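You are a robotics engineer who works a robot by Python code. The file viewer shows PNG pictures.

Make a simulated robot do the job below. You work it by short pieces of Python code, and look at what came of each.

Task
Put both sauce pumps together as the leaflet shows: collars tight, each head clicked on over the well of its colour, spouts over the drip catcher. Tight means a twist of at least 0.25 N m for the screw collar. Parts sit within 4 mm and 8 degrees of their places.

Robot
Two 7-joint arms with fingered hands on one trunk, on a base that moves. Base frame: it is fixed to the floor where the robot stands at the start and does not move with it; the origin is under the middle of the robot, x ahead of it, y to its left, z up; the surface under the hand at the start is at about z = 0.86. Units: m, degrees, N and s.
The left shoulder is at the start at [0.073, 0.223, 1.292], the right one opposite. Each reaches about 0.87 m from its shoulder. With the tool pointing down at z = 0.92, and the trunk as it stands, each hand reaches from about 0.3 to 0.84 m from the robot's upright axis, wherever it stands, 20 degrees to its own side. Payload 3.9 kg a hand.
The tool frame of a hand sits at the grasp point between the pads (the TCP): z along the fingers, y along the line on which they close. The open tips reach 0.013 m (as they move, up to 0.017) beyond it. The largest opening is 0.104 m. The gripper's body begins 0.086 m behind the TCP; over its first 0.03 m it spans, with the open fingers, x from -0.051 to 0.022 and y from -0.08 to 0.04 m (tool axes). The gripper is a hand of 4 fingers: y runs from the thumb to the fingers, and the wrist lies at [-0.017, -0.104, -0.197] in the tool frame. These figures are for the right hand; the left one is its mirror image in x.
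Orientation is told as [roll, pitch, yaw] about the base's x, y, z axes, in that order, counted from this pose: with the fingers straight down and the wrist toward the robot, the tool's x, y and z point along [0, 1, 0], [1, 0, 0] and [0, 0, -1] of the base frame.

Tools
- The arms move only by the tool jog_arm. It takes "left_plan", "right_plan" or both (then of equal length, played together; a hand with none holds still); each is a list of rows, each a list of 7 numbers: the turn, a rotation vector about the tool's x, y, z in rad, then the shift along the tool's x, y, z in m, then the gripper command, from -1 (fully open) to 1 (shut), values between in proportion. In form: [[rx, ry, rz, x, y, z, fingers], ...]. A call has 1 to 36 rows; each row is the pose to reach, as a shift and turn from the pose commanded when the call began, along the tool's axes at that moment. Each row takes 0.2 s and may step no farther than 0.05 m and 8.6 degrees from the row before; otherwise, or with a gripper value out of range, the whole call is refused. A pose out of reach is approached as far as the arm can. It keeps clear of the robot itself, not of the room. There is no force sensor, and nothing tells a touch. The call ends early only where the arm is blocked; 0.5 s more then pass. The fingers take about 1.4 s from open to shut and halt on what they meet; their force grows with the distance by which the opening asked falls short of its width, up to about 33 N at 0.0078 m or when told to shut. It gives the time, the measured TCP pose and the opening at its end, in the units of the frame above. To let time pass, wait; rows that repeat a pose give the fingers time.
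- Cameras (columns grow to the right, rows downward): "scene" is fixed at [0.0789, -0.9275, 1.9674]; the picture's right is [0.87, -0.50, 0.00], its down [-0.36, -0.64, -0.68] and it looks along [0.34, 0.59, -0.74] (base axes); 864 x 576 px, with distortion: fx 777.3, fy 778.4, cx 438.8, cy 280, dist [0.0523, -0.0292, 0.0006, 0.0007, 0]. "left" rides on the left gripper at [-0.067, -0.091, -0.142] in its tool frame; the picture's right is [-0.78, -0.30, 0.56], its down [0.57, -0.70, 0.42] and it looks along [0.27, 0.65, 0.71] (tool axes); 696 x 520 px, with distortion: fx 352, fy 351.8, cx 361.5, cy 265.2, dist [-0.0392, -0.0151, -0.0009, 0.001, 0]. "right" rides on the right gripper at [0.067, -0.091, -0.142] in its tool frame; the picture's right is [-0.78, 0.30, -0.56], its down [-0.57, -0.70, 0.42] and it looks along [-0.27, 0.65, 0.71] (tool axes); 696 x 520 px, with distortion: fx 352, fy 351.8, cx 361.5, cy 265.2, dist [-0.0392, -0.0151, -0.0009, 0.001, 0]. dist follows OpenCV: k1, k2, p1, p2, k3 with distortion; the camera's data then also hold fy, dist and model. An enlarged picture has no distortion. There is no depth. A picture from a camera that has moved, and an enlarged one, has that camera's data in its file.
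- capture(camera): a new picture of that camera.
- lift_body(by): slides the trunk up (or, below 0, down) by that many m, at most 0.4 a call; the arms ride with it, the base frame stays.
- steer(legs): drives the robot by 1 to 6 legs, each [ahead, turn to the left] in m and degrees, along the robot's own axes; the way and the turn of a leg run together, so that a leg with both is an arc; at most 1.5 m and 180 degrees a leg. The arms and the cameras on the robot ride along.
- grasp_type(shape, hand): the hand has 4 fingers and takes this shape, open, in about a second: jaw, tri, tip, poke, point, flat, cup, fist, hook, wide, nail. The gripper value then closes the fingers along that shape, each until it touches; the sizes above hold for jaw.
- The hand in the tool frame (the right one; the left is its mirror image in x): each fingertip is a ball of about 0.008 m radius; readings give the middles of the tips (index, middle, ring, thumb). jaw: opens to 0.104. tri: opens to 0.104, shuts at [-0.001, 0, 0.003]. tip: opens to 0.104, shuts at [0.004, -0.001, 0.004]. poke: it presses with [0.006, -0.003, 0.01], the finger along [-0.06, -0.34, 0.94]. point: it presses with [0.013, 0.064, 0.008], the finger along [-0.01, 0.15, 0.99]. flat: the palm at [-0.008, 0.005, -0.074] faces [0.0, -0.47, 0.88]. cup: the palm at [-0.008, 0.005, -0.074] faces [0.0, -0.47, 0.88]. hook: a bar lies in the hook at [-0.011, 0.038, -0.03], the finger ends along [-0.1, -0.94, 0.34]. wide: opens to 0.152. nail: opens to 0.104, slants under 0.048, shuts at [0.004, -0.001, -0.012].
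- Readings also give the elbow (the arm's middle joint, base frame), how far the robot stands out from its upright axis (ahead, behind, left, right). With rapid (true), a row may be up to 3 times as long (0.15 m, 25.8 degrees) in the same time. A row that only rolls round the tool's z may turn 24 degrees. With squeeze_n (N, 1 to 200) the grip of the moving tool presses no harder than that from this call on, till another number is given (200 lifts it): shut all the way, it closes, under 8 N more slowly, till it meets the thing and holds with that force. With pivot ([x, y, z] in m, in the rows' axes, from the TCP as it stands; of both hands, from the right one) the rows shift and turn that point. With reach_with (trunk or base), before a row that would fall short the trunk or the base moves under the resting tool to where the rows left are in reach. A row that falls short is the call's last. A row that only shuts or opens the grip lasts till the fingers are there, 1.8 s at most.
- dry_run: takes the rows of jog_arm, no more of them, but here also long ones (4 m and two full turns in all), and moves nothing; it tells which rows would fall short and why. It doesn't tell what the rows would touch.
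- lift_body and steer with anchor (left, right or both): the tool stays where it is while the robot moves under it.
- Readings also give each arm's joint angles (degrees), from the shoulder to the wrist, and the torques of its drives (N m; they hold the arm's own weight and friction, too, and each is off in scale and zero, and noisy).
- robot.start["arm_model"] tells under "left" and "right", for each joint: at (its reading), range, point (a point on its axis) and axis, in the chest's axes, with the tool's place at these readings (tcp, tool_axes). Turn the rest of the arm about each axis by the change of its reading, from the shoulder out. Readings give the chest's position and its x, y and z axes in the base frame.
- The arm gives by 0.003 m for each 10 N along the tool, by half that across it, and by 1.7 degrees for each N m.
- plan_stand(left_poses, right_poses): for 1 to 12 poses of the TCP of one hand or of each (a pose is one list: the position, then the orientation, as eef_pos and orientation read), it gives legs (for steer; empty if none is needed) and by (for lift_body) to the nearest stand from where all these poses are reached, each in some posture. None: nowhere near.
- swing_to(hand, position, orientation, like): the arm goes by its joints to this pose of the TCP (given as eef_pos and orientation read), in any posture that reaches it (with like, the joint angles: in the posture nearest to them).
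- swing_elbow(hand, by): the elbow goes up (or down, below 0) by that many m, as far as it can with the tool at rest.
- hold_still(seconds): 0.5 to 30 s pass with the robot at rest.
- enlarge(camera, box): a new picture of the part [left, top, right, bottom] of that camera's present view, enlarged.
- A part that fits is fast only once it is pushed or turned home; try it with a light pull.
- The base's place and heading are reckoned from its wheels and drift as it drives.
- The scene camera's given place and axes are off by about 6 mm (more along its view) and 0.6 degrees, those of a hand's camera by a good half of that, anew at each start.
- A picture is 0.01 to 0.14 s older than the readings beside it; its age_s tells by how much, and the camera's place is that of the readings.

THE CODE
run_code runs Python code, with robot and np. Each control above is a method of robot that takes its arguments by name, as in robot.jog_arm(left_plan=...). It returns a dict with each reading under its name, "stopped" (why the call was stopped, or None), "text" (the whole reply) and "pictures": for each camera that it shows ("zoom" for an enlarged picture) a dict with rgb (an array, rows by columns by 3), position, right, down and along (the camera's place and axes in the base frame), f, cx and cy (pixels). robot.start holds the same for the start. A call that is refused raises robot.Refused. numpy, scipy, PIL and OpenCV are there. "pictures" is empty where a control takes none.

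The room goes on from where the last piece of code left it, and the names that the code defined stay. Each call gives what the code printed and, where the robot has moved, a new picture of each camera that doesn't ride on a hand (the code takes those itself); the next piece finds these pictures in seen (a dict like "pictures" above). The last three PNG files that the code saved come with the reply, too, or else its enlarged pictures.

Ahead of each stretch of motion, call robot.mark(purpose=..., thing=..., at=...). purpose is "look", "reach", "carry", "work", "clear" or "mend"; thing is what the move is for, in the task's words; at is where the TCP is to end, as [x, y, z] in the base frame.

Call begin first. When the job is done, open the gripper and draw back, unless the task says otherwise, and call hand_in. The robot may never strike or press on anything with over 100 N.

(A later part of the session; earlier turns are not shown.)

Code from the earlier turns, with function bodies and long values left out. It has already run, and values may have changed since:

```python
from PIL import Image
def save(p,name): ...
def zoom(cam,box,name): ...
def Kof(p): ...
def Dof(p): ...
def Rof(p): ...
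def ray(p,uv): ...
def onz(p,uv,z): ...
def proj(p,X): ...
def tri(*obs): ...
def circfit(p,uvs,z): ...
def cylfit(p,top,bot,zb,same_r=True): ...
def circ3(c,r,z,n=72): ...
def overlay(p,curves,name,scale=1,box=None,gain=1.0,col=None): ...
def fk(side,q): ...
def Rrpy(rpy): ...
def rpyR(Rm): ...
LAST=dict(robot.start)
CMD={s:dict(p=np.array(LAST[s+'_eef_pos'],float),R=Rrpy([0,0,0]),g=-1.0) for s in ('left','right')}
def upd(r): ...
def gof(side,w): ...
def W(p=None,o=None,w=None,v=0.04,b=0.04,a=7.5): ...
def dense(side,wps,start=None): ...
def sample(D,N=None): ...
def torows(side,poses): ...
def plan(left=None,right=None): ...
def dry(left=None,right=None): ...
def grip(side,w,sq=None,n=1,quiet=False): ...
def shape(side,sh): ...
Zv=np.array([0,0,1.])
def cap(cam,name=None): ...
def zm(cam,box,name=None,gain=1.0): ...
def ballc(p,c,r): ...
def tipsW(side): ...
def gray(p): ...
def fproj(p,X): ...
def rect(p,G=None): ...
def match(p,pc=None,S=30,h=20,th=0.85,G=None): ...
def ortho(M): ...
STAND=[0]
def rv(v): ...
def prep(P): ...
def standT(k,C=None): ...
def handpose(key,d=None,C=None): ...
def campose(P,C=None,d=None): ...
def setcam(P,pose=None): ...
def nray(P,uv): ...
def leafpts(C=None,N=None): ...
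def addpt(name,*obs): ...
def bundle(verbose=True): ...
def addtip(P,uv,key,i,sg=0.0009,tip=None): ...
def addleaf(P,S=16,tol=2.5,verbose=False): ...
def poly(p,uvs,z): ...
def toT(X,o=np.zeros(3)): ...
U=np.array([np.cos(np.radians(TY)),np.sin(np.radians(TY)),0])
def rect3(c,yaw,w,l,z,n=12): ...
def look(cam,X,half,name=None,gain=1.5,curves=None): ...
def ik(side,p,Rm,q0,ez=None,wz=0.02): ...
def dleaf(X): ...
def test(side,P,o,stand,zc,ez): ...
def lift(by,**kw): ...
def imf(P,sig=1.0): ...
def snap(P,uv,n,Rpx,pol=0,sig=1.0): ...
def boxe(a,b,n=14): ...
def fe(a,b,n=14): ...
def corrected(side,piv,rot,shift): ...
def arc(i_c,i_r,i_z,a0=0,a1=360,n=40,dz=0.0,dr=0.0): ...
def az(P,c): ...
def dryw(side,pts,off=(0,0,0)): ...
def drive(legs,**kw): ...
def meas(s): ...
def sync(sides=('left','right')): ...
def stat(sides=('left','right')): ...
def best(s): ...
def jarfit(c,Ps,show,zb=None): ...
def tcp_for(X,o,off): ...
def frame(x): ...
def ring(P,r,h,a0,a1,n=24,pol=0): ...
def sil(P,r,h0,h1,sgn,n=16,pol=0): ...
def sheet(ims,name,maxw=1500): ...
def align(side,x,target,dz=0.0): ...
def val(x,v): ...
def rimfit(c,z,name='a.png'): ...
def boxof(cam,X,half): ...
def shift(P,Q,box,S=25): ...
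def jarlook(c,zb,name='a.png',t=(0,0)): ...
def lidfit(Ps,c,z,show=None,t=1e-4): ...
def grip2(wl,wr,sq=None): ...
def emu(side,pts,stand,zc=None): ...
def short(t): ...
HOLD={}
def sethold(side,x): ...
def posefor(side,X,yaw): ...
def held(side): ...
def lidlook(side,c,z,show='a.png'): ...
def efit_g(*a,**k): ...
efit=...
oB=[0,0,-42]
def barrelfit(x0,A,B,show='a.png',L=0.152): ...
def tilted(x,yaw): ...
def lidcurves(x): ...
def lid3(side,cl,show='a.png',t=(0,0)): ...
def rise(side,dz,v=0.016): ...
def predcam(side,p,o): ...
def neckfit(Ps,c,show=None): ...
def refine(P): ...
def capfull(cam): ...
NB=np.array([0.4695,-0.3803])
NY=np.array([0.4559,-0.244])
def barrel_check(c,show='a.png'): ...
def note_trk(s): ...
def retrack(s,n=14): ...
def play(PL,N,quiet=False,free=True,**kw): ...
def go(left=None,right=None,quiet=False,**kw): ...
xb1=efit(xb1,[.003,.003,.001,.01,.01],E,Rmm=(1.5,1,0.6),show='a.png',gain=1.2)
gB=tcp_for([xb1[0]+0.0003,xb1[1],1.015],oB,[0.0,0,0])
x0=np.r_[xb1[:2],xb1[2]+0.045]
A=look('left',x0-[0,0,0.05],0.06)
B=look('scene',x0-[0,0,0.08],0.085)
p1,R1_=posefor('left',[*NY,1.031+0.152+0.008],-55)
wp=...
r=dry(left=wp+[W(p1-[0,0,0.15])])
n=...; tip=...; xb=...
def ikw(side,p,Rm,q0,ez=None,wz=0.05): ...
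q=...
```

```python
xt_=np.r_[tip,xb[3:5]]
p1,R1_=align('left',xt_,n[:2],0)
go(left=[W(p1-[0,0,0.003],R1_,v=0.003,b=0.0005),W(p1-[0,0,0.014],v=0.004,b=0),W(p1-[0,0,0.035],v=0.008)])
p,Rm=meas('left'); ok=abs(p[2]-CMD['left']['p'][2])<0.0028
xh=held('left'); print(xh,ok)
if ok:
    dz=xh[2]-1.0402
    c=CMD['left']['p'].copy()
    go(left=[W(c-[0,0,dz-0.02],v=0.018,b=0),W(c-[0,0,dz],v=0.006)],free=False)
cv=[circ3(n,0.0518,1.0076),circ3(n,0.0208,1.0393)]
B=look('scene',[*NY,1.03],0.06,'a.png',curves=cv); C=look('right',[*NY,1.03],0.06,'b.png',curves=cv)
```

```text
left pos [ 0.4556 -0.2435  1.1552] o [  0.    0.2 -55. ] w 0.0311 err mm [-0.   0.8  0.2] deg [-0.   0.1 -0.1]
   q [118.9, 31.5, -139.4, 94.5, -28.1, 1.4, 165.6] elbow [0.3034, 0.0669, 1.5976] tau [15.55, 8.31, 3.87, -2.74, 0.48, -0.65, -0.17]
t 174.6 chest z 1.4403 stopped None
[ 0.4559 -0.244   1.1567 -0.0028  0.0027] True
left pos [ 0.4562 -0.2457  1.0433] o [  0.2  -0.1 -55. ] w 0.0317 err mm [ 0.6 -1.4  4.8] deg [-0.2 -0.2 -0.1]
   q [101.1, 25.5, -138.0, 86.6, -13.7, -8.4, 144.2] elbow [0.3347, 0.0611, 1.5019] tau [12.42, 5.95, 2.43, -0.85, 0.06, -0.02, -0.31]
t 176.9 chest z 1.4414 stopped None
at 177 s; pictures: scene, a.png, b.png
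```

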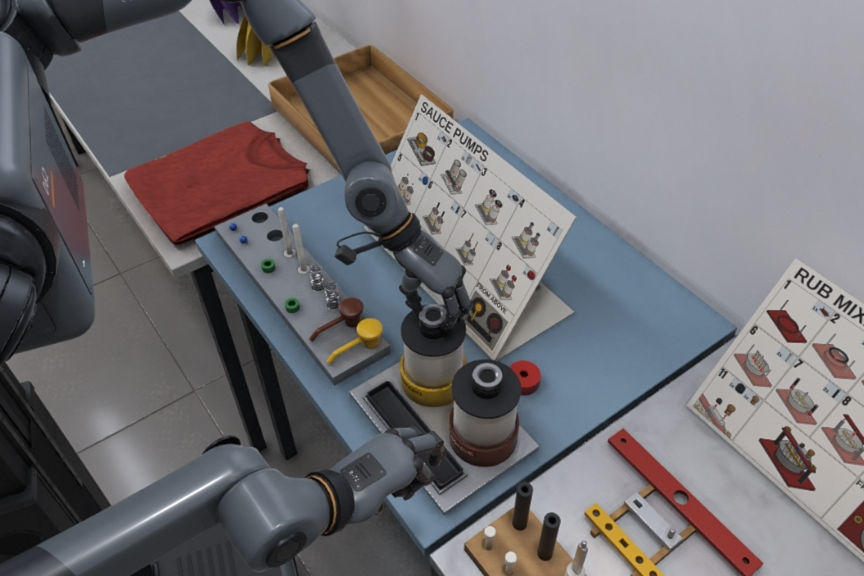

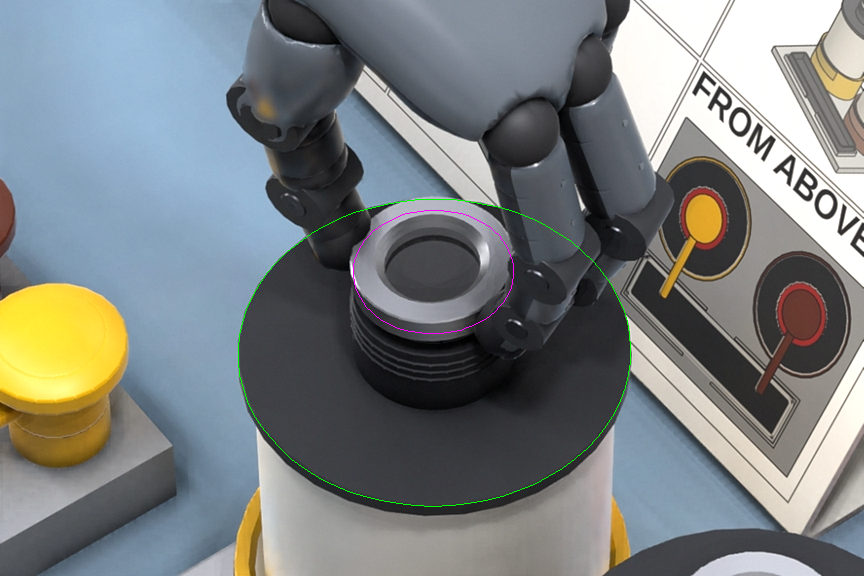

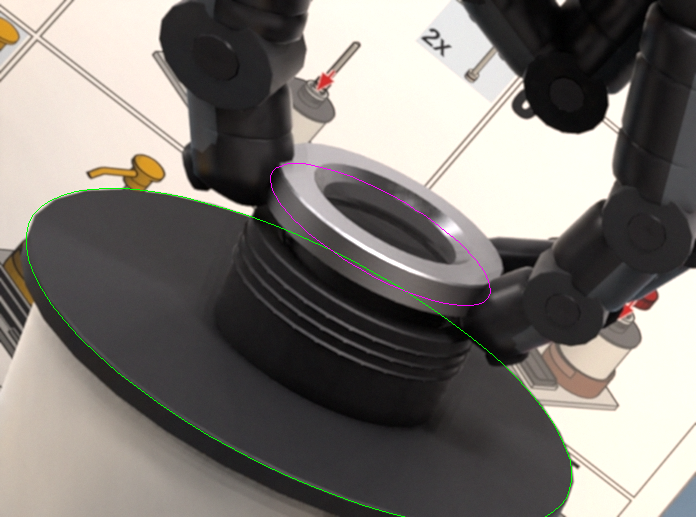

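```python
robot.mark(purpose='clear',thing='barrel',at=[*NY,1.09])
grip('left',0.06,quiet=True)
rise('left',0.05)
B=look('scene',[*NY,1.03],0.06,'a.png',curves=cv); C=look('right',[*NY,1.03],0.06,'b.png',curves=cv)
q=np.array(LAST['left_joint angles']); print(q,LAST['left_elbow'])
for ez in np.arange(1.5,1.15,-0.05):
    q,e,pts=ikw('left',CMD['left']['p'],CMD['left']['R'],q,ez); print(round(ez,2),np.round(q),round(e,4),np.round(pts[3],3))
```

```text
[ 108.8   28.2 -139.2   92.7  -10.8   -6.6  144.3] [0.3251, 0.0626, 1.5439]
1.5 [  97.   37. -124.  101.   31.  -20.   89.] 0.0 [0.333 0.114 1.503]
1.45 [  85.   41. -108.  103.   41.  -30.   67.] 0.0 [0.332 0.15  1.451]
1.4 [ 73.  42. -94. 103.  43. -39.  54.] 0.0 [0.322 0.17  1.401]
1.35 [ 61.  40. -81. 103.  42. -47.  44.] 0.0 [0.306 0.179 1.351]
1.3 [ 50.  35. -68. 102.  39. -55.  34.] 0.0 [0.282 0.177 1.301]
1.25 [ 40.  28. -56. 101.  34. -62.  24.] 0.0 [0.249 0.16  1.251]
1.2 [ 29.  14. -42.  99.  25. -71.  10.] 0.0 [0.198 0.116 1.201]
1.15 [ 20.  -5. -28.  95.  11. -78.  -8.] 0.0 [0.139 0.042 1.178]
at 180 s; pictures: scene, a.png, b.png
```

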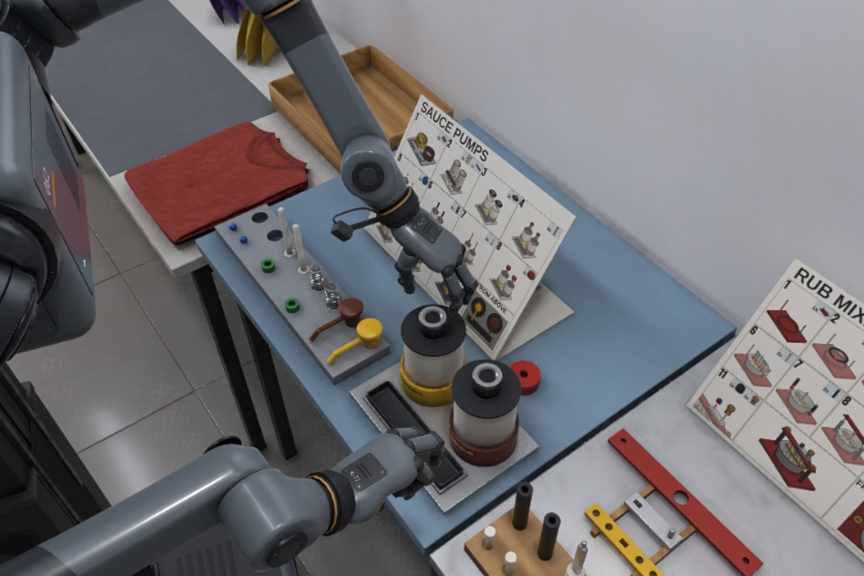

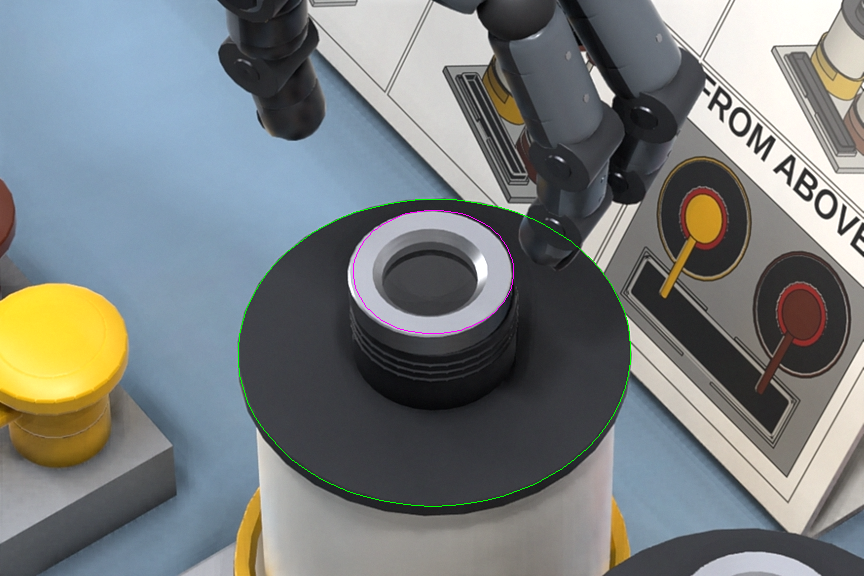

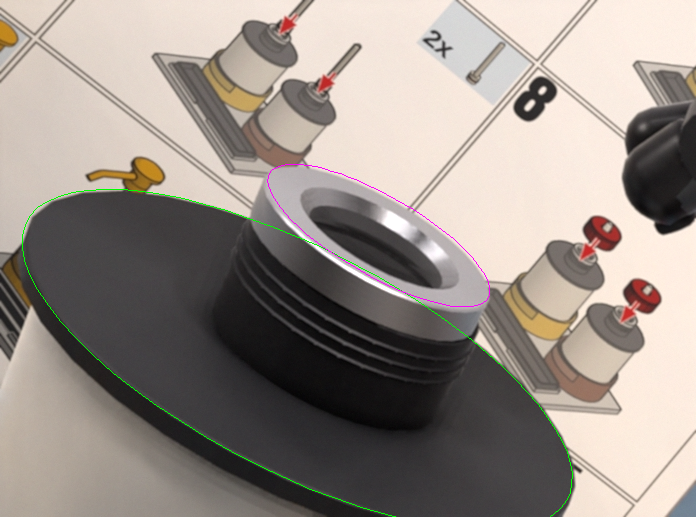

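```python
def mouthfit(c,cams=('scene','right','left'),show=None):
    E=[]
    for cam in cams:
        P=look(cam,[*c,1.035],0.035); E+=[ring(P,0.0208,0,110,250),ring(P,0.0148,0,-70,70)]
    return efit([*c,1.0395,0,0],[.002,.002,.001,.003,.003],E,Rmm=(1.5,1,0.6),show=show)
MY=mouthfit(NY); MB=mouthfit(NB,('scene','right')); print(MY,MB)
robot.mark(purpose='reach',thing='ball',at=[0.2912,0.2259,0.893])
def elbow(side,by):
    r=upd(robot.swing_elbow(hand=side,by=by)); stat([side])
elbow('left',-0.33)
oBall=[0,0,-58]; b2=np.array([0.2912,0.2259,0.887])
wp=[W([0.40,0.05,1.09],None,0.04,b=0.08),W(b2+[0.0,0,0.16],oBall,0.036,b=0.05),W(b2+[0,0,0.07],v=0.03,b=0),W(b2+[0,0,0.04],v=0.015)]
r=dry(left=wp+[W(b2+[0,0,0.006])])
if 'fall short' not in r['text']:
    go(left=wp); print(retrack('left'))
    A=look('left',b2+[0,0.015,0],0.05,'a.png',curves=[ballc(capfull('left'),b2,0.008)]); B=look('scene',b2+[0,0.02,0.01],0.05,'b.png',curves=[ballc(capfull('scene'),b2,0.008)])
```

```text
edges med|r| mm [(24, 0.16), (24, 0.11), (18, 0.24), (22, 0.17), (24, 0.04), (24, 0.09)]
edges med|r| mm [(24, 0.07), (24, 0.03), (18, 0.2), (21, 0.25)]
[ 0.4549 -0.2441  1.0393  0.0002 -0.0005] [ 0.4698 -0.3796  1.0392  0.0001 -0.0001]
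left pos [ 0.4543 -0.2435  1.0878] o [ -0.1   0.2 -55.1] w 0.0599 err mm [-1.3  0.8 -0.7] deg [-0.1  0.2 -0.2]
   q [50.1, 35.5, -68.3, 102.4, 39.4, -54.7, 34.3] elbow [0.2878, 0.1767, 1.3035] tau [14.04, 2.94, 6.37, 3.32, -0.81, 0.32, -0.17]
t 182.0 chest z 1.4396 stopped None
20 rows: every row is in reach
left fingertips at the last pose, as now bent (base frame): [[0.304, 0.188, 0.889], [0.321, 0.199, 0.889], [0.314, 0.247, 0.947], [0.272, 0.259, 0.89]]
left pos [0.291  0.2277 0.9269] o [  0.   -0.1 -58. ] w 0.0363 err mm [-0.2  1.8 -0.1] deg [-0.1 -0.1 -0. ]
   q [18.6, 94.8, -73.6, 108.0, 161.8, -12.4, -105.0] elbow [0.1205, 0.3866, 1.4392] tau [5.8, 16.58, 3.75, 1.03, 0.2, -0.18, -0.28]
t 186.5 chest z 1.4369 stopped None
(array([-0.1,  0.3, -0.1]), array([ 0.01,  0.02, -0.03]))
at 187 s; pictures: scene, a.png, b.png
```

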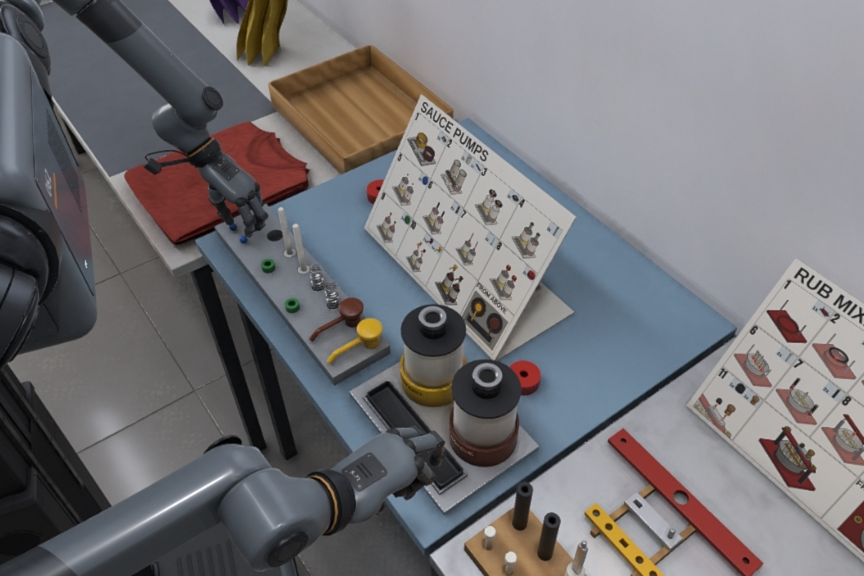

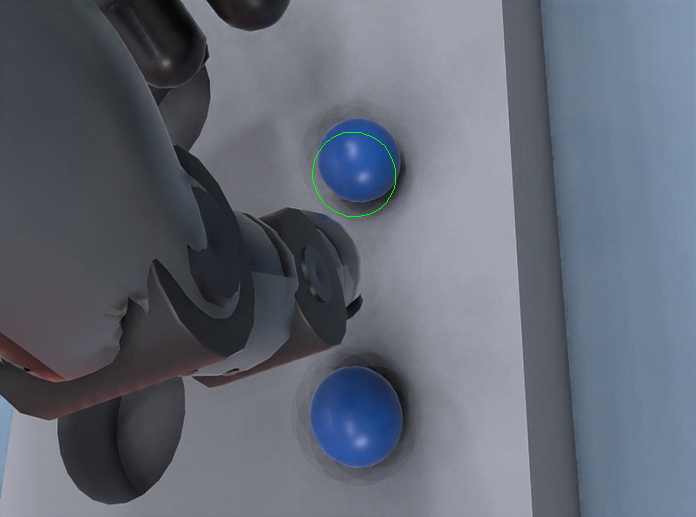

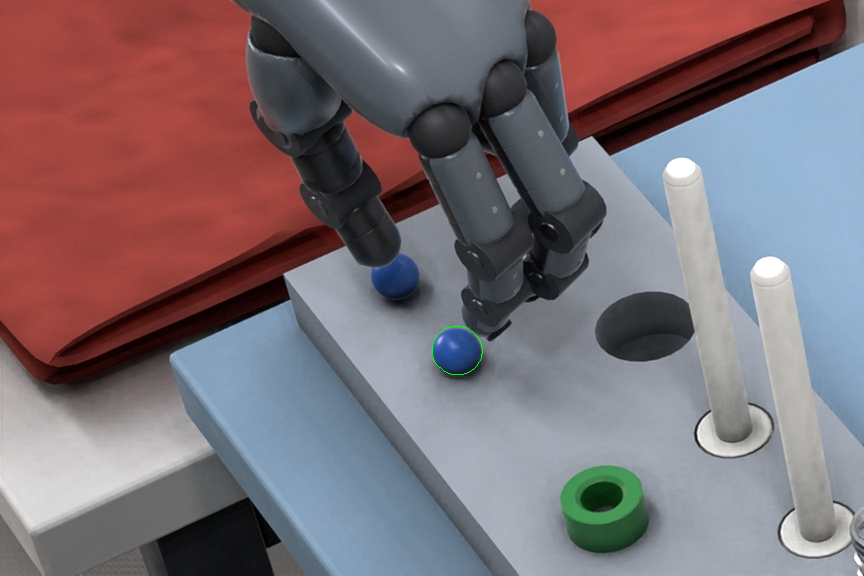

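```python
def bsil(P,r,a0=0,a1=360):
    def fn(x):
        d=x[:3]-P['position']; L=np.linalg.norm(d); d/=L; a=np.cross(d,Zv);a/=np.linalg.norm(a);b=np.cross(d,a); t=np.radians(np.linspace(a0,a1,30))[:,None]; rr=val(x,r)
        return x[:3]+rr/np.sqrt(1-(rr/L)**2)*(np.cos(t)*a+np.sin(t)*b)
    return (P,fn,0)
b2,e=tri((A,(359,160)),(B,(457,350))); b1,e1=tri((A,(356,416)),(B,(395,276))); print(b2,e,b1,e1)
print(efit([*b2,0,0,0.008],[.002]*3+[1,1,.001],[bsil(A,5),bsil(B,5)],Rmm=(1,0.6)))
print('rack top',tri((A,(122,440)),(B,(0,0)))[0] if False else '', onz(B,(286,274),0.88), onz(A,(503,0),0.88),onz(A,(533,517),0.88))
for z in (0.878,0.88,0.882):
    pa=np.array([onz(A,(503,0),z),onz(A,(533,517),z)]); pb=np.array([onz(B,(286,274),z),onz(B,(520,576),z)]); print(z,(pa@U).round(4),(pb@U).round(4))
print(best('left')[0],CMD['left']['p'],LAST['left_fingertips'])
```

```text
[0.2902 0.2237 0.8889] [0.0006876718445561808, 0.0006876718445561187] [0.2851 0.2683 0.8884] [0.00033875505283962156, 0.00033875505283967187]
edges med|r| mm [(30, 0.1), (19, 0.29)]
[0.2898 0.2236 0.8886 0.     0.     0.0079]
rack top  [0.2556 0.2972 0.88  ] [0.266  0.1886 0.88  ] [0.2561 0.2783 0.88  ]
0.878 [0.2863 0.2866] [0.2882 0.287 ]
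0.88 [0.2856 0.2859] [0.2876 0.2865]
0.882 [0.2849 0.2852] [0.287  0.2859]
[0.2909 0.2276 0.9272] [0.2911 0.2262 0.9269] [[-0.0093, 0.025, 0.0039], [0.0112, 0.026, 0.0032], [0.0299, -0.0067, -0.0535], [-0.0004, -0.0255, 0.0029]]
at 187 s; pictures: none, as the robot has not moved
```

```python
bl=onz(A,(359,160),0.8887); print(bl)
gb=np.array([bl[0],bl[1]-0.0007,0.8932])
go(left=[W(gb+[0,0,0.012],v=0.01,b=0.003),W(gb,v=0.006)])
grip('left',0.0,sq=8)
robot.mark(purpose='carry',thing='ball',at=[*MB[:2],1.053])
rise('left',0.03,v=0.01); print(LAST['left_fingertips'],LAST['left_width'])
A=look('left',gb+[0,0,0.025],0.04,'a.png'); B=look('scene',gb+[0,0,0.025],0.05,'b.png')
```

```text
[0.2895 0.2236 0.8887]
left pos [0.2899 0.2218 0.8967] o [  0.   -0.1 -58. ] w 0.0368 err mm [ 0.4 -1.1  3.5] deg [-0.1 -0.1  0. ]
   q [9.0, 87.7, -64.6, 103.9, 148.7, -11.5, -96.5] elbow [0.1112, 0.3833, 1.4068] tau [4.47, 14.14, 2.11, 1.02, -0.04, -0.02, -0.27]
t 188.2 chest z 1.4415 stopped None
left pos [0.2857 0.224  0.8967] o [  0.    0.3 -58.1] w 0.0204 err mm [-3.8  1.2  3.5] deg [ 0.2  0.1 -0.1]
   q [9.9, 88.1, -65.9, 104.3, 148.1, -11.0, -95.7] elbow [0.113, 0.3849, 1.41] tau [5.55, 12.35, 2.93, 1.27, -0.05, 0.16, -0.31]
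t 189.1 chest z 1.4423 stopped None
   tips [[-0.0082, 0.0165, 0.0034], [0.0117, 0.0152, 0.0047], [0.0299, -0.0067, -0.0535], [0.0008, -0.0236, 0.0032]]
[[-0.0083, 0.0115, 0.0036], [0.0115, 0.006, 0.0027], [0.0301, -0.007, -0.059], [-0.0004, -0.0159, 0.0029]] 0.007
at 190 s; pictures: scene, a.png, b.png
```

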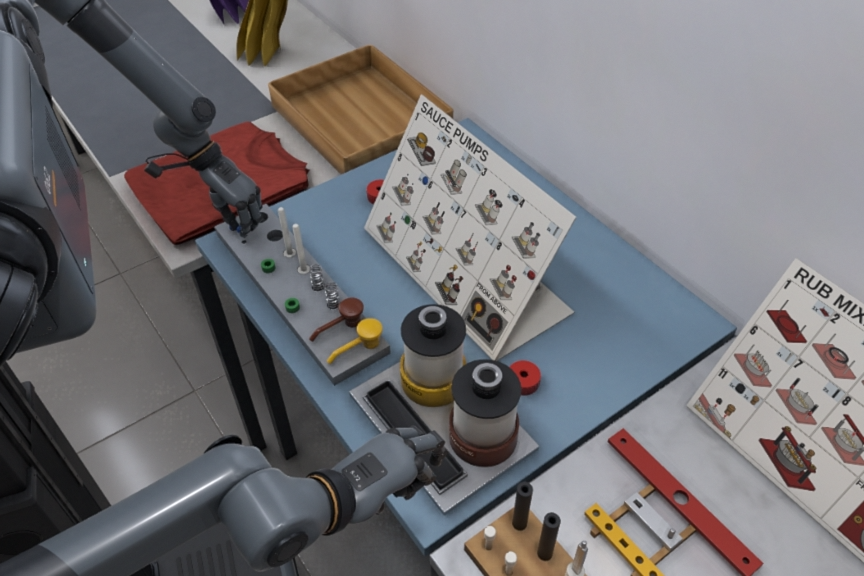

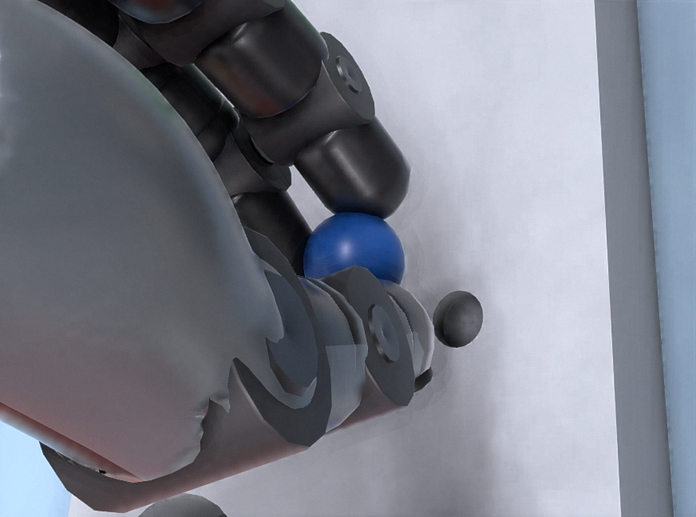

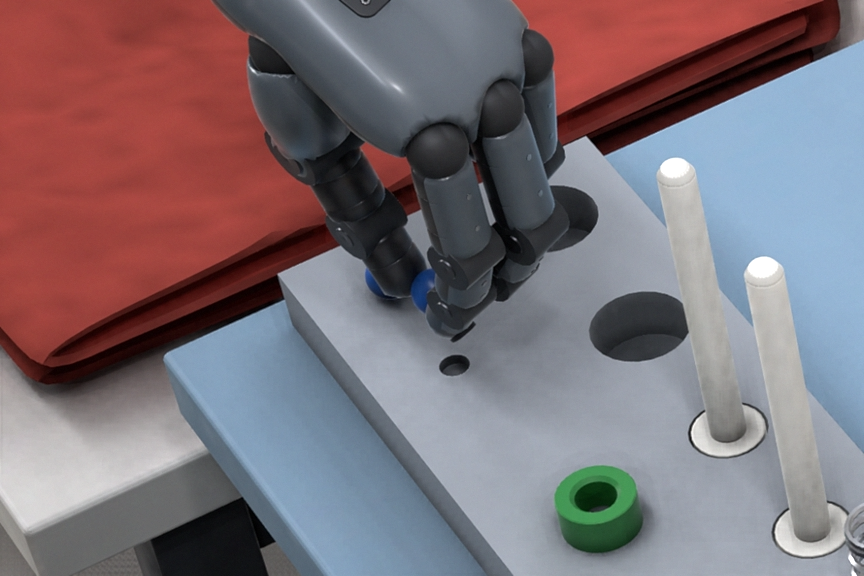

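```python
xb_=tri((A,(354,262)),(B,(433,291)))[0]; xb_=efit([*xb_,0,0],[.002]*3+[1,1],[bsil(A,0.008,0,360),bsil(B,0.008,0,360)],Rmm=(1,0.6)); print(xb_); sethold('left',xb_)
def fkw(side,q):
    Rs,ts=standT(STAND[0]); Rc=Rs@np.array(LAST['chest axes']).T; tc=Rs@np.array(LAST['chest position'])+ts
    t,Rt,pts=fk(side,q); return Rc@t+tc,Rc@Rt,pts@Rc.T+tc
q=np.array(LAST['left_joint angles']); print(q)
qq=q.copy()
for ez in np.arange(1.42,1.15,-0.04):
    qq,e,pts=ikw('left',CMD['left']['p'],CMD['left']['R'],qq,ez); print(round(ez,2),np.round(qq),round(e,4),np.round(pts[3],3))
def simtrack(side,wps,q0):
    q=np.array(q0,float); out=[]
    for p,Rm,g in sample(dense(side,wps)):
        q,e,pts=ikw(side,p,Rm,q); out.append((p,q,e,pts[3]))
    return out
wp=[W(CMD['left']['p']+[0,0,0.15]),W([0.42,0.05,1.10]),W([0.47,-0.36,1.10],[0,0,-60])]
for p,q_,e,el in simtrack('left',wp,q)[::3]: print(p,np.round(q_),round(e,4),np.round(el,2))
```

```text
edges med|r| mm [(26, 0.08), (14, 0.26)]
[0.2902 0.2232 0.9161 0.     0.    ]
in hand [0.4246 0.1692 7.1506] [ 0.0003  0.0037 -1.    ]
[  5.1  92.7 -59.6 110.5 142.5 -10.5 -88.6]
1.42 [ -5.  91. -49. 112. 128. -11. -76.] 0.0 [0.085 0.394 1.422]
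1.38 [-27.  79. -23. 113.  99. -20. -58.] 0.0 [0.024 0.394 1.381]
1.34 [-33.  67. -11. 112.  88. -31. -56.] 0.0 [-0.02  0.38  1.34]
1.3 [-35.  55.  -3. 112.  81. -42. -58.] 0.0 [-0.053  0.354  1.3  ]
1.26 [-35.  43.   3. 112.  74. -53. -61.] 0.0 [-0.075  0.317  1.26 ]
1.22 [-32.  29.  10. 112.  66. -64. -66.] 0.0 [-0.085  0.267  1.22 ]
1.18 [-27.  13.  20. 111.  56. -78. -73.] 0.0 [-0.075  0.196  1.181]
[0.2895 0.2229 0.9424] [  5.  96. -59. 114. 144. -11. -88.] 0.0 [0.1  0.39 1.45]
[0.2924 0.2191 1.0566] [  9. 118. -55. 127. 163. -15. -94.] 0.0 [0.09 0.37 1.56]
[0.3565 0.1341 1.087 ] [-22. 106. -15. 134.  86. -16. -14.] 0.0 [0.09 0.39 1.51]
[0.4186 0.0389 1.0993] [  9.  76. -32. 129.  65. -44.  -0.] 0.0 [0.12 0.37 1.36]
[ 0.4352 -0.0747  1.1   ] [ 24.  56. -44. 123.  50. -56.  11.] 0.0 [0.19 0.31 1.29]
[ 0.4491 -0.1888  1.1   ] [ 36.  38. -53. 110.  41. -61.  17.] 0.0 [0.24 0.21 1.26]
[ 0.463  -0.3029  1.1   ] [ 47.  20. -58.  91.  38. -61.  20.] 0.0 [0.27 0.11 1.27]
at 190 s; pictures: none, as the robot has not moved
```

```python
HOLD['left']=(HOLD['left'][0],np.array([0,0,-1.]))
p1,R1_=posefor('left',[*MB[:2],1.056],-60)
wp=[W([0.293,0.23,0.98],v=0.025,b=0.025),W([0.43,0.25,1.05],b=0.06),W([0.46,0.0,1.11],[0,0,-60],b=0.08),W(p1+[0,0.02,0.04],R1_,b=0.025),W(p1,v=0.01)]
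r=dry(left=wp)
def ballcheck(c):
    xh=held('left'); A=look('left',xh[:3],0.035); B=look('scene',xh[:3],0.05); C=look('right',xh[:3],0.04)
    cv=lambda P:[ballc(P,xh[:3],0.008),circ3(c,0.0148,1.0393),circ3(c,0.0208,1.0393)]
    ims=[]
    for P in (A,C,B): overlay(P,cv(P),'tmp.jpg',gain=1.4); ims.append(Image.open('tmp.jpg').copy())
    sheet(ims[:2],'a.png'); print('ball',xh[:3],(xh[:2]-c[:2])*1e3,LAST['left_width']); return xh
if 'fall short' not in r['text']:
    go(left=wp); xh=ballcheck(MB)
```

```text
27 rows: every row is in reach
left fingertips at the last pose, as now bent (base frame): [[0.467, -0.394, 1.06], [0.481, -0.381, 1.061], [0.491, -0.36, 1.123], [0.461, -0.368, 1.061]]
left pos [ 0.4699 -0.3783  1.0637] o [  0.    0.  -59.9] w 0.0066 err mm [0.6 1.3 0.5] deg [0.  0.  0.1]
   q [60.9, 9.9, -72.6, 70.0, 44.8, -47.4, 27.6] elbow [0.2852, 0.0367, 1.3099] tau [14.63, 1.2, 5.66, 3.18, -0.78, 0.43, -0.18]
t 196.3 chest z 1.4409 stopped None
ball [ 0.4699 -0.3789  1.0568] [0.1549 0.6827] 0.0066
at 196 s; pictures: scene, a.png
```

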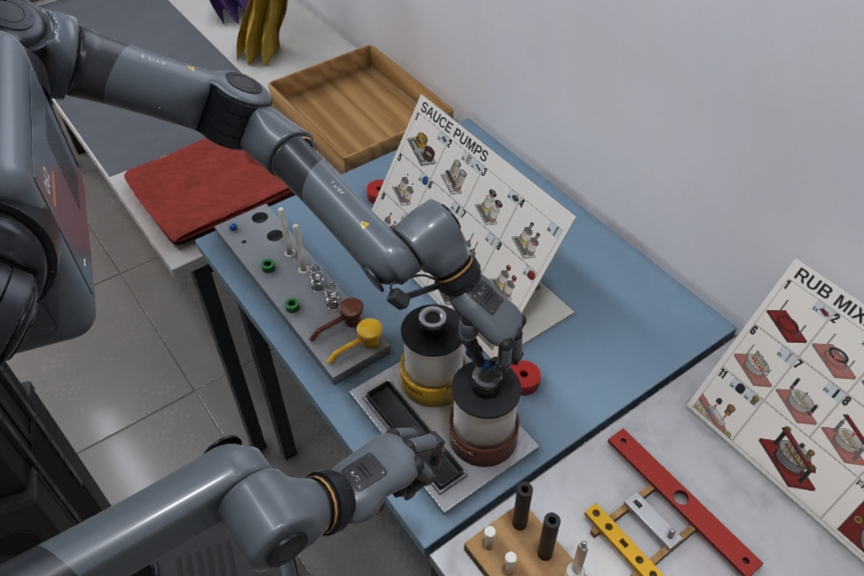

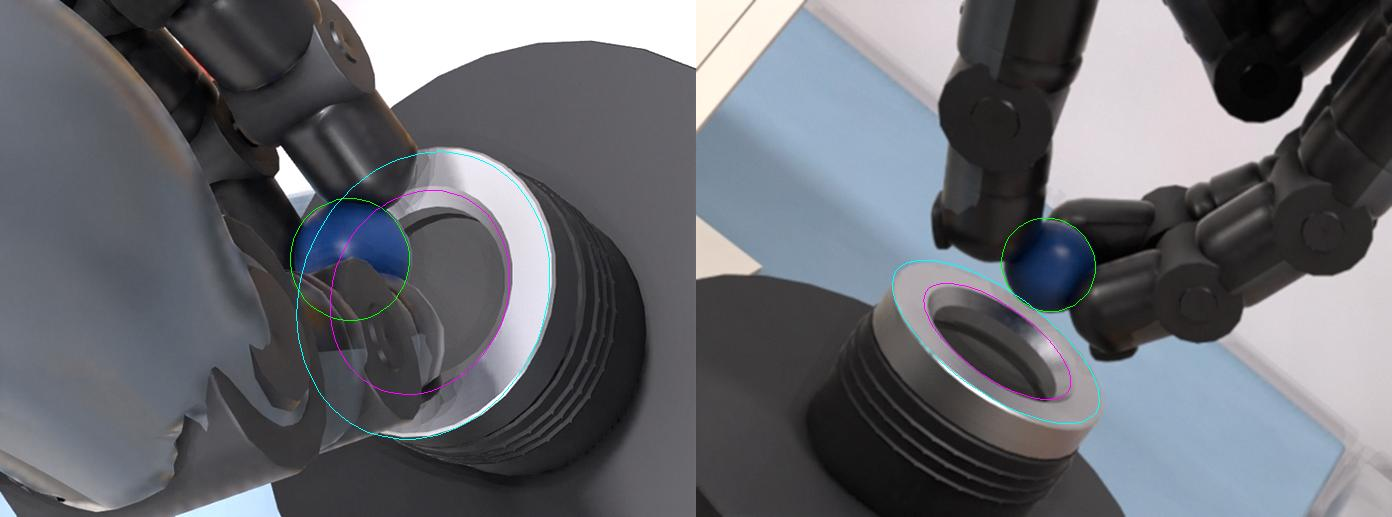

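```python
c=CMD['left']['p'].copy()
go(left=[W(c+[0,-0.0005,-0.0085],v=0.004)],quiet=True)
grip('left',0.034)
robot.mark(purpose='clear',thing='ball',at=[*MB[:2],1.09])
C=look('right',[*MB[:2],1.04],0.06,'a.png'); B=look('scene',[*MB[:2],1.0],0.16,'b.png')
```

```text
left pos [ 0.4694 -0.379   1.0544] o [  0.1  -0.1 -59.9] w 0.0333 err mm [ 0.1  1.1 -0.3] deg [-0.  -0.1  0.1]
   q [60.4, 9.1, -73.0, 68.3, 44.5, -46.3, 27.2] elbow [0.2851, 0.0338, 1.3045] tau [14.82, 0.24, 5.61, 3.0, -0.7, 0.38, -0.22]
t 198.8 chest z 1.4409 stopped None
   tips [[-0.0085, 0.0251, 0.0046], [0.0113, 0.0258, 0.0033], [0.0298, -0.007, -0.0548], [-0.0005, -0.0258, 0.003]]
at 199 s; pictures: scene, a.png, b.png
```

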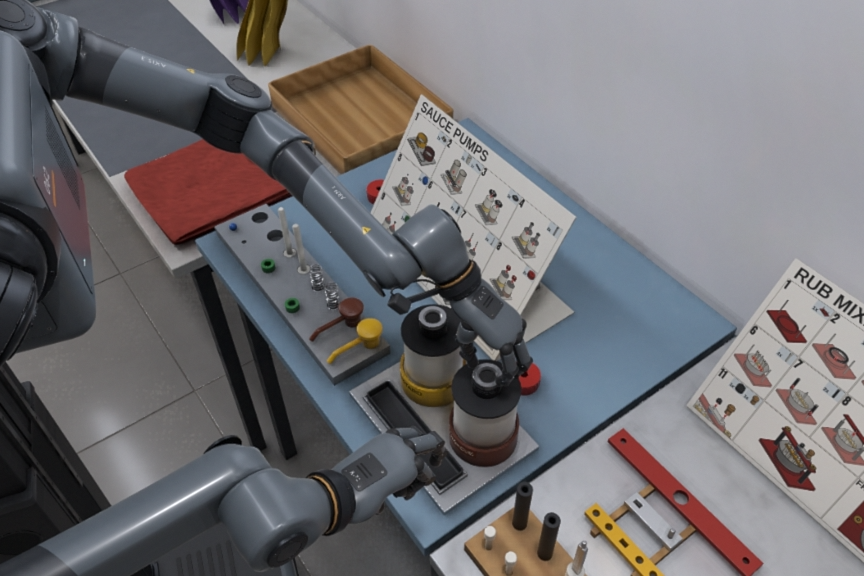

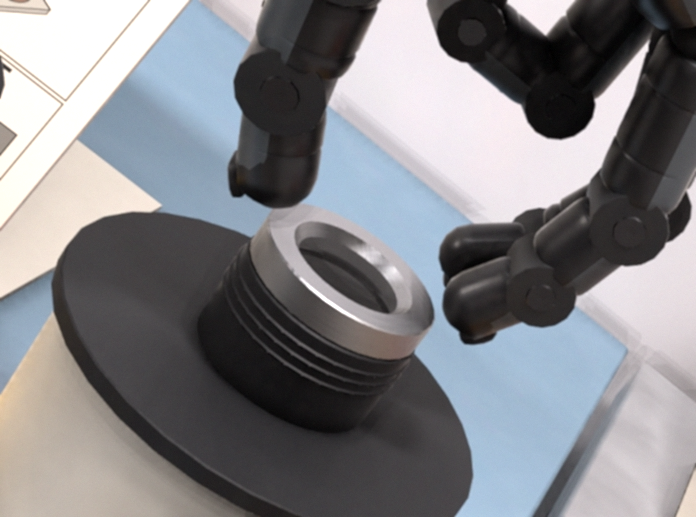

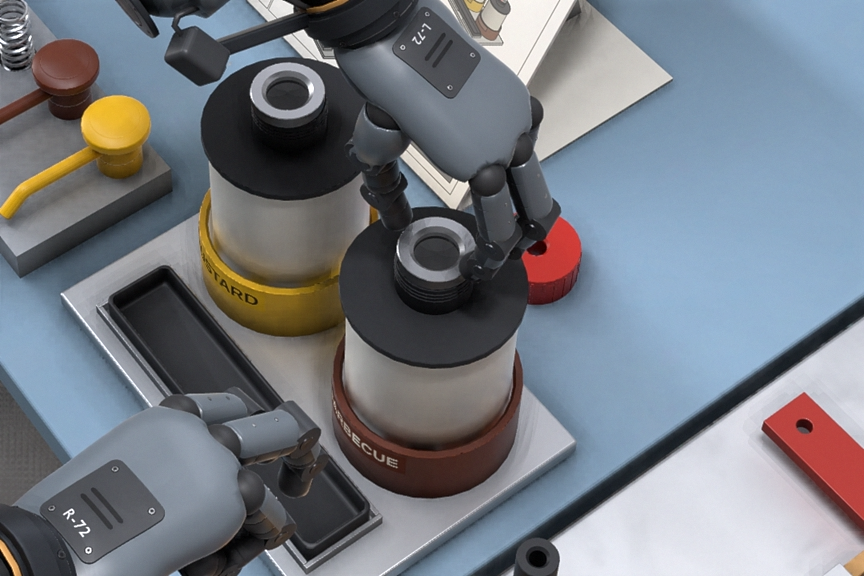

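```python
b1=np.array([0.2850,0.2683,0.8886])
robot.mark(purpose='reach',thing='ball',at=list(b1+[0,0,0.008]))
c=CMD['left']['p'].copy()
wp=[W(c+[0,0.005,0.06],v=0.015,b=0.02),W([0.47,0.0,1.11],None,0.036,b=0.08),W([0.44,0.26,1.05],oBall,b=0.07),W(b1+[0.005,0,0.09],b=0.03),W(b1+[0,0,0.035],v=0.012)]
r=dry(left=wp+[W(b1+[0,0,0.008])])
if 'fall short' not in r['text']:
    go(left=wp); print(retrack('left'))
    A=look('left',b1,0.04); B=look('scene',b1,0.05)
    xb_=efit([*b1,0,0],[.003,.003,.0003,1,1],[bsil(A,0.008)],Rmm=(3,1.5,0.6),show='a.png'); print(xb_,best('left')[0]-CMD['left']['p'])
```

```text
30 rows: every row is in reach
left fingertips at the last pose, as now bent (base frame): [[0.292, 0.242, 0.893], [0.309, 0.252, 0.893], [0.308, 0.29, 0.951], [0.273, 0.29, 0.894]]
left pos [0.2826 0.2679 0.9248] o [  0.   -0.2 -58.1] w 0.0352 err mm [-2.4 -0.4  1.2] deg [-0.2 -0.1 -0.1]
   q [-11.3, 90.9, -41.5, 103.4, 146.3, -19.7, -96.3] elbow [0.076, 0.3966, 1.4259] tau [5.1, 17.19, 3.94, 0.98, 0.06, -0.11, -0.18]
t 205.2 chest z 1.4421 stopped None
(array([-0.2, -0. , -0.1]), array([-0.02, -0.03,  0.03]))
edges med|r| mm [(30, 0.14)]
[0.2847 0.2681 0.8886 0.     0.    ] [-0.0011  0.0007  0.0002]
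at 205 s; pictures: scene, a.png
```

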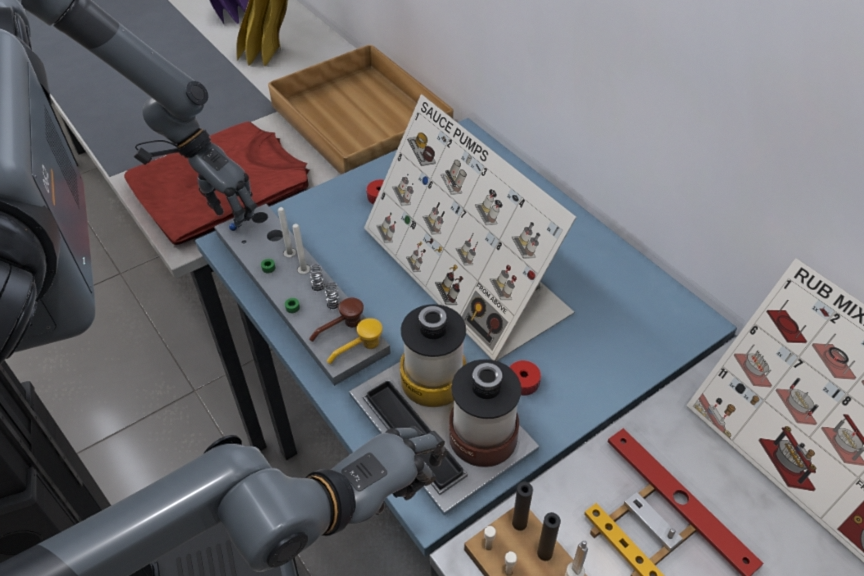

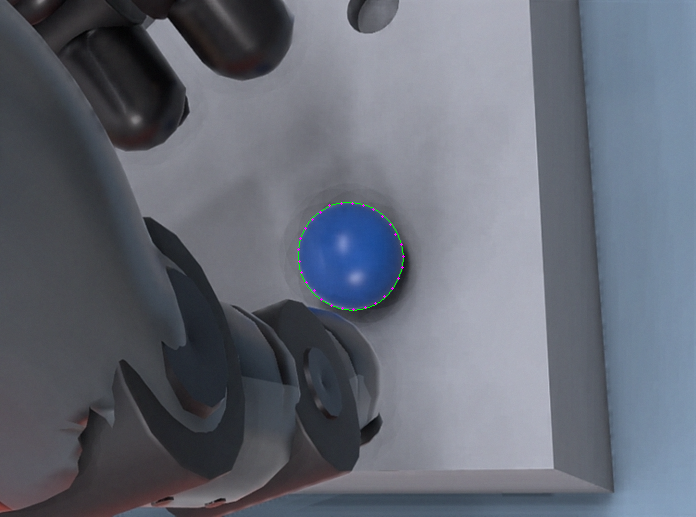

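```python
gb=np.array([xb_[0]+0.0004,xb_[1],0.8968])
go(left=[W(gb+[0,0,0.010],v=0.01,b=0.003),W(gb,v=0.005)])
grip('left',0.0,sq=8)
A=look('left',b1,0.04,'a.png')
```

```text
left pos [0.2852 0.2685 0.8973] o [  0.   -0.2 -58.1] w 0.0352 err mm [0.1 0.5 0.5] deg [-0.2 -0.1 -0.1]
   q [-11.7, 85.6, -40.5, 99.9, 139.6, -20.6, -93.3] elbow [0.0728, 0.3945, 1.3992] tau [4.58, 16.54, 4.22, 1.16, 0.02, -0.07, -0.26]
t 206.6 chest z 1.4391 stopped None
left pos [0.285  0.2684 0.8973] o [  0.   -0.2 -58.1] w 0.0086 err mm [-0.1  0.4  0.5] deg [-0.2 -0.1 -0.1]
   q [-11.8, 85.6, -40.5, 99.9, 139.6, -20.6, -93.4] elbow [0.0728, 0.3945, 1.3992] tau [4.68, 16.11, 4.18, 0.81, 0.01, -0.17, -0.26]
t 207.9 chest z 1.4391 stopped None
   tips [[-0.0079, 0.0114, 0.0044], [0.0109, 0.0095, 0.0034], [0.0298, -0.0073, -0.054], [-0.0004, -0.016, 0.0035]]
at 208 s; pictures: scene, a.png
```

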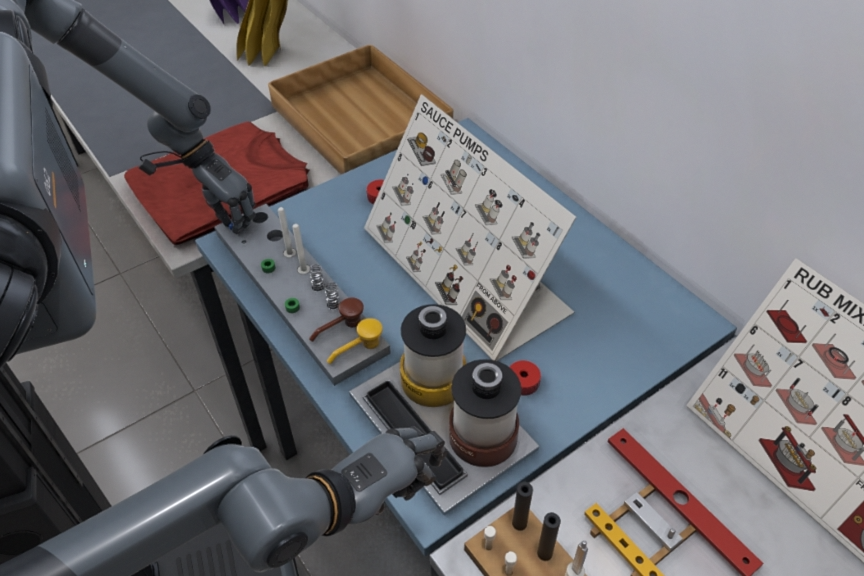

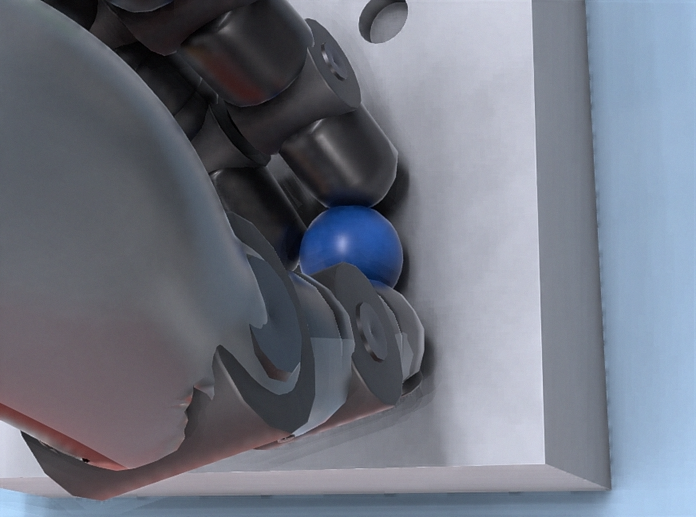

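```python
robot.mark(purpose='carry',thing='ball',at=[*MY[:2],1.055])
rise('left',0.015,v=0.005); print(LAST['left_fingertips'],LAST['left_width'])
x0=np.r_[b1+[0,0,0.015],0,0]; A=look('left',x0[:3],0.04)
xb_=efit(x0,[.002,.002,.001,1,1],[bsil(A,0.008,-40,200)],Rmm=(2,1,0.6),show='b.png'); print(xb_); sethold('left',xb_); HOLD['left']=(HOLD['left'][0],np.array([0,0,-1.]))
if LAST['left_width']>0.004 and HOLD['left'][0][2]<0.0105:
    p1,R1_=posefor('left',[*MY[:2],1.054],-55)
    wp=[W([0.288,0.27,0.98],v=0.02,b=0.025),W([0.43,0.26,1.05],b=0.06),W([0.455,0.0,1.11],[0,0,-55],b=0.08),W(p1+[0,0.02,0.04],R1_,b=0.025),W(p1,v=0.01)]
    go(left=wp); xh=ballcheck(MY)
```

```text
[[-0.0079, 0.0114, 0.0044], [0.011, 0.0066, 0.0029], [0.0299, -0.0064, -0.0627], [0.0005, -0.0126, 0.0032]] 0.0073
edges med|r| mm [(21, 0.07)]
[0.2838 0.2682 0.9035 0.     0.    ]
in hand [-0.3439  1.2105  9.1065] [-0.0013  0.0031 -1.    ]
left pos [ 0.4544 -0.2422  1.063 ] o [  0.1  -0.1 -55.2] w 0.005 err mm [-0.   0.8 -0.1] deg [-0.  -0.1 -0.2]
   q [42.0, 30.4, -62.3, 99.4, 34.5, -56.5, 27.6] elbow [0.2594, 0.1689, 1.2591] tau [13.09, 1.64, 5.97, 4.29, -0.75, 0.36, -0.22]
t 214.7 chest z 1.4396 stopped None
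ball [ 0.4545 -0.243   1.0549] [-0.4156  1.1678] 0.005
at 215 s; pictures: scene, b.png, a.png
```

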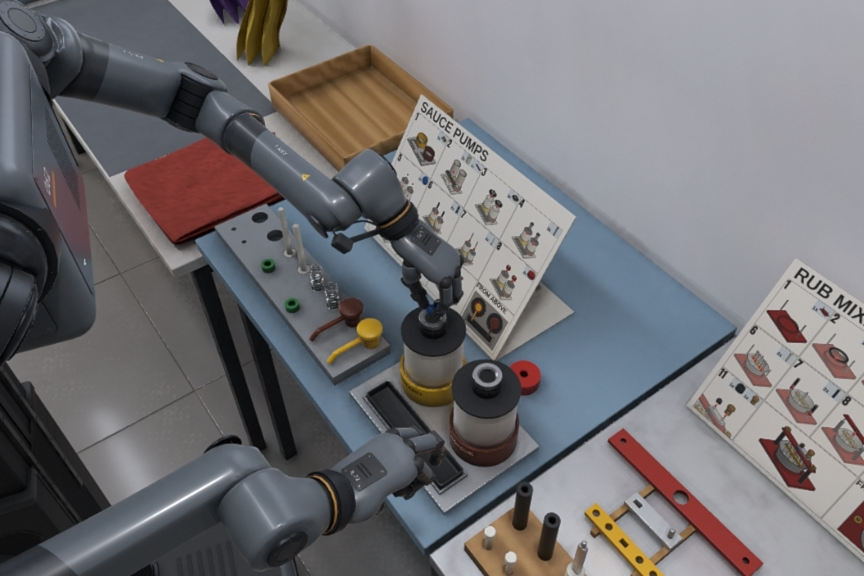

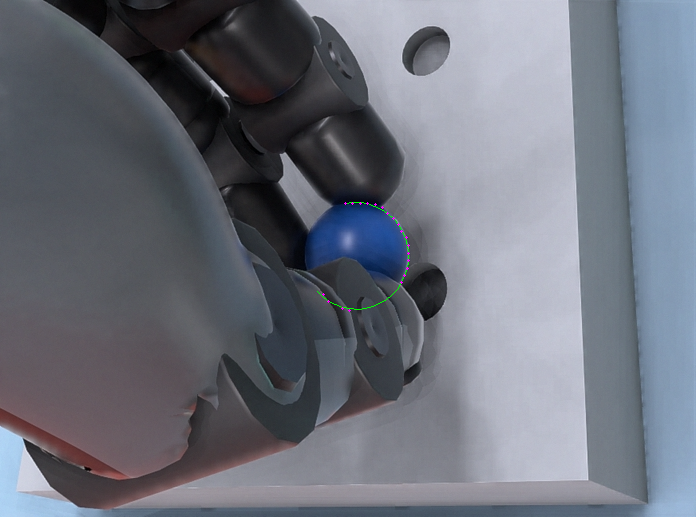

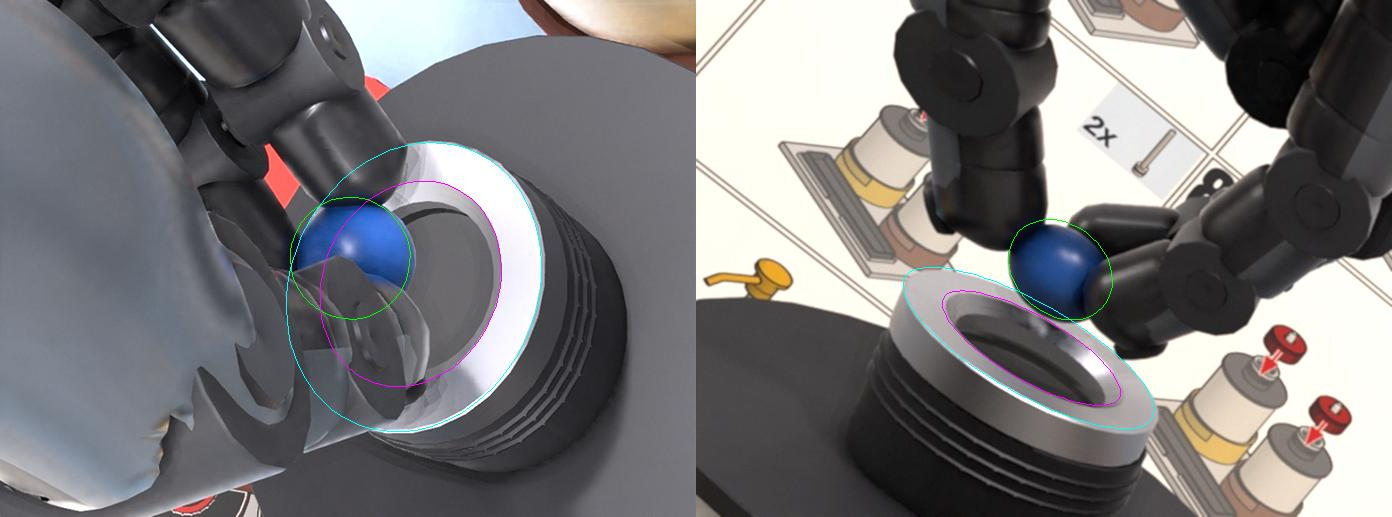

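```python
c=CMD['left']['p'].copy()
go(left=[W(c+[0.0003,-0.0007,-0.008],v=0.004)],quiet=True)
grip('left',0.034,quiet=True)
B=look('scene',[*MY[:2],1.0],0.16,'b.png')
for p,o in [([0.56,0.10,1.20],[0,-22,-70]),([0.56,0.10,1.20],[0,-25,-80]),([0.55,0.08,1.19],[0,-20,-75])]:
    print(p,o,proj(predcam('left',p,o),[[*NB,1.04],[*NY,1.04],[*NB,1.17],[*NY,1.17]]).round().tolist())
S=look('scene',[0.37,0.01,0.91],0.05,'a.png')
print(onz(S,(432,288),0.91))
```

```text
[0.56, 0.1, 1.2] [0, -22, -70] [[533.0, 129.0], [561.0, 164.0], [494.0, 55.0], [515.0, 73.0]]
[0.56, 0.1, 1.2] [0, -25, -80] [[491.0, 168.0], [521.0, 193.0], [450.0, 103.0], [472.0, 114.0]]
[0.55, 0.08, 1.19] [0, -20, -75] [[495.0, 137.0], [524.0, 170.0], [453.0, 65.0], [474.0, 82.0]]
[0.3702 0.01   0.91  ]
at 217 s; pictures: scene, b.png, a.png
```

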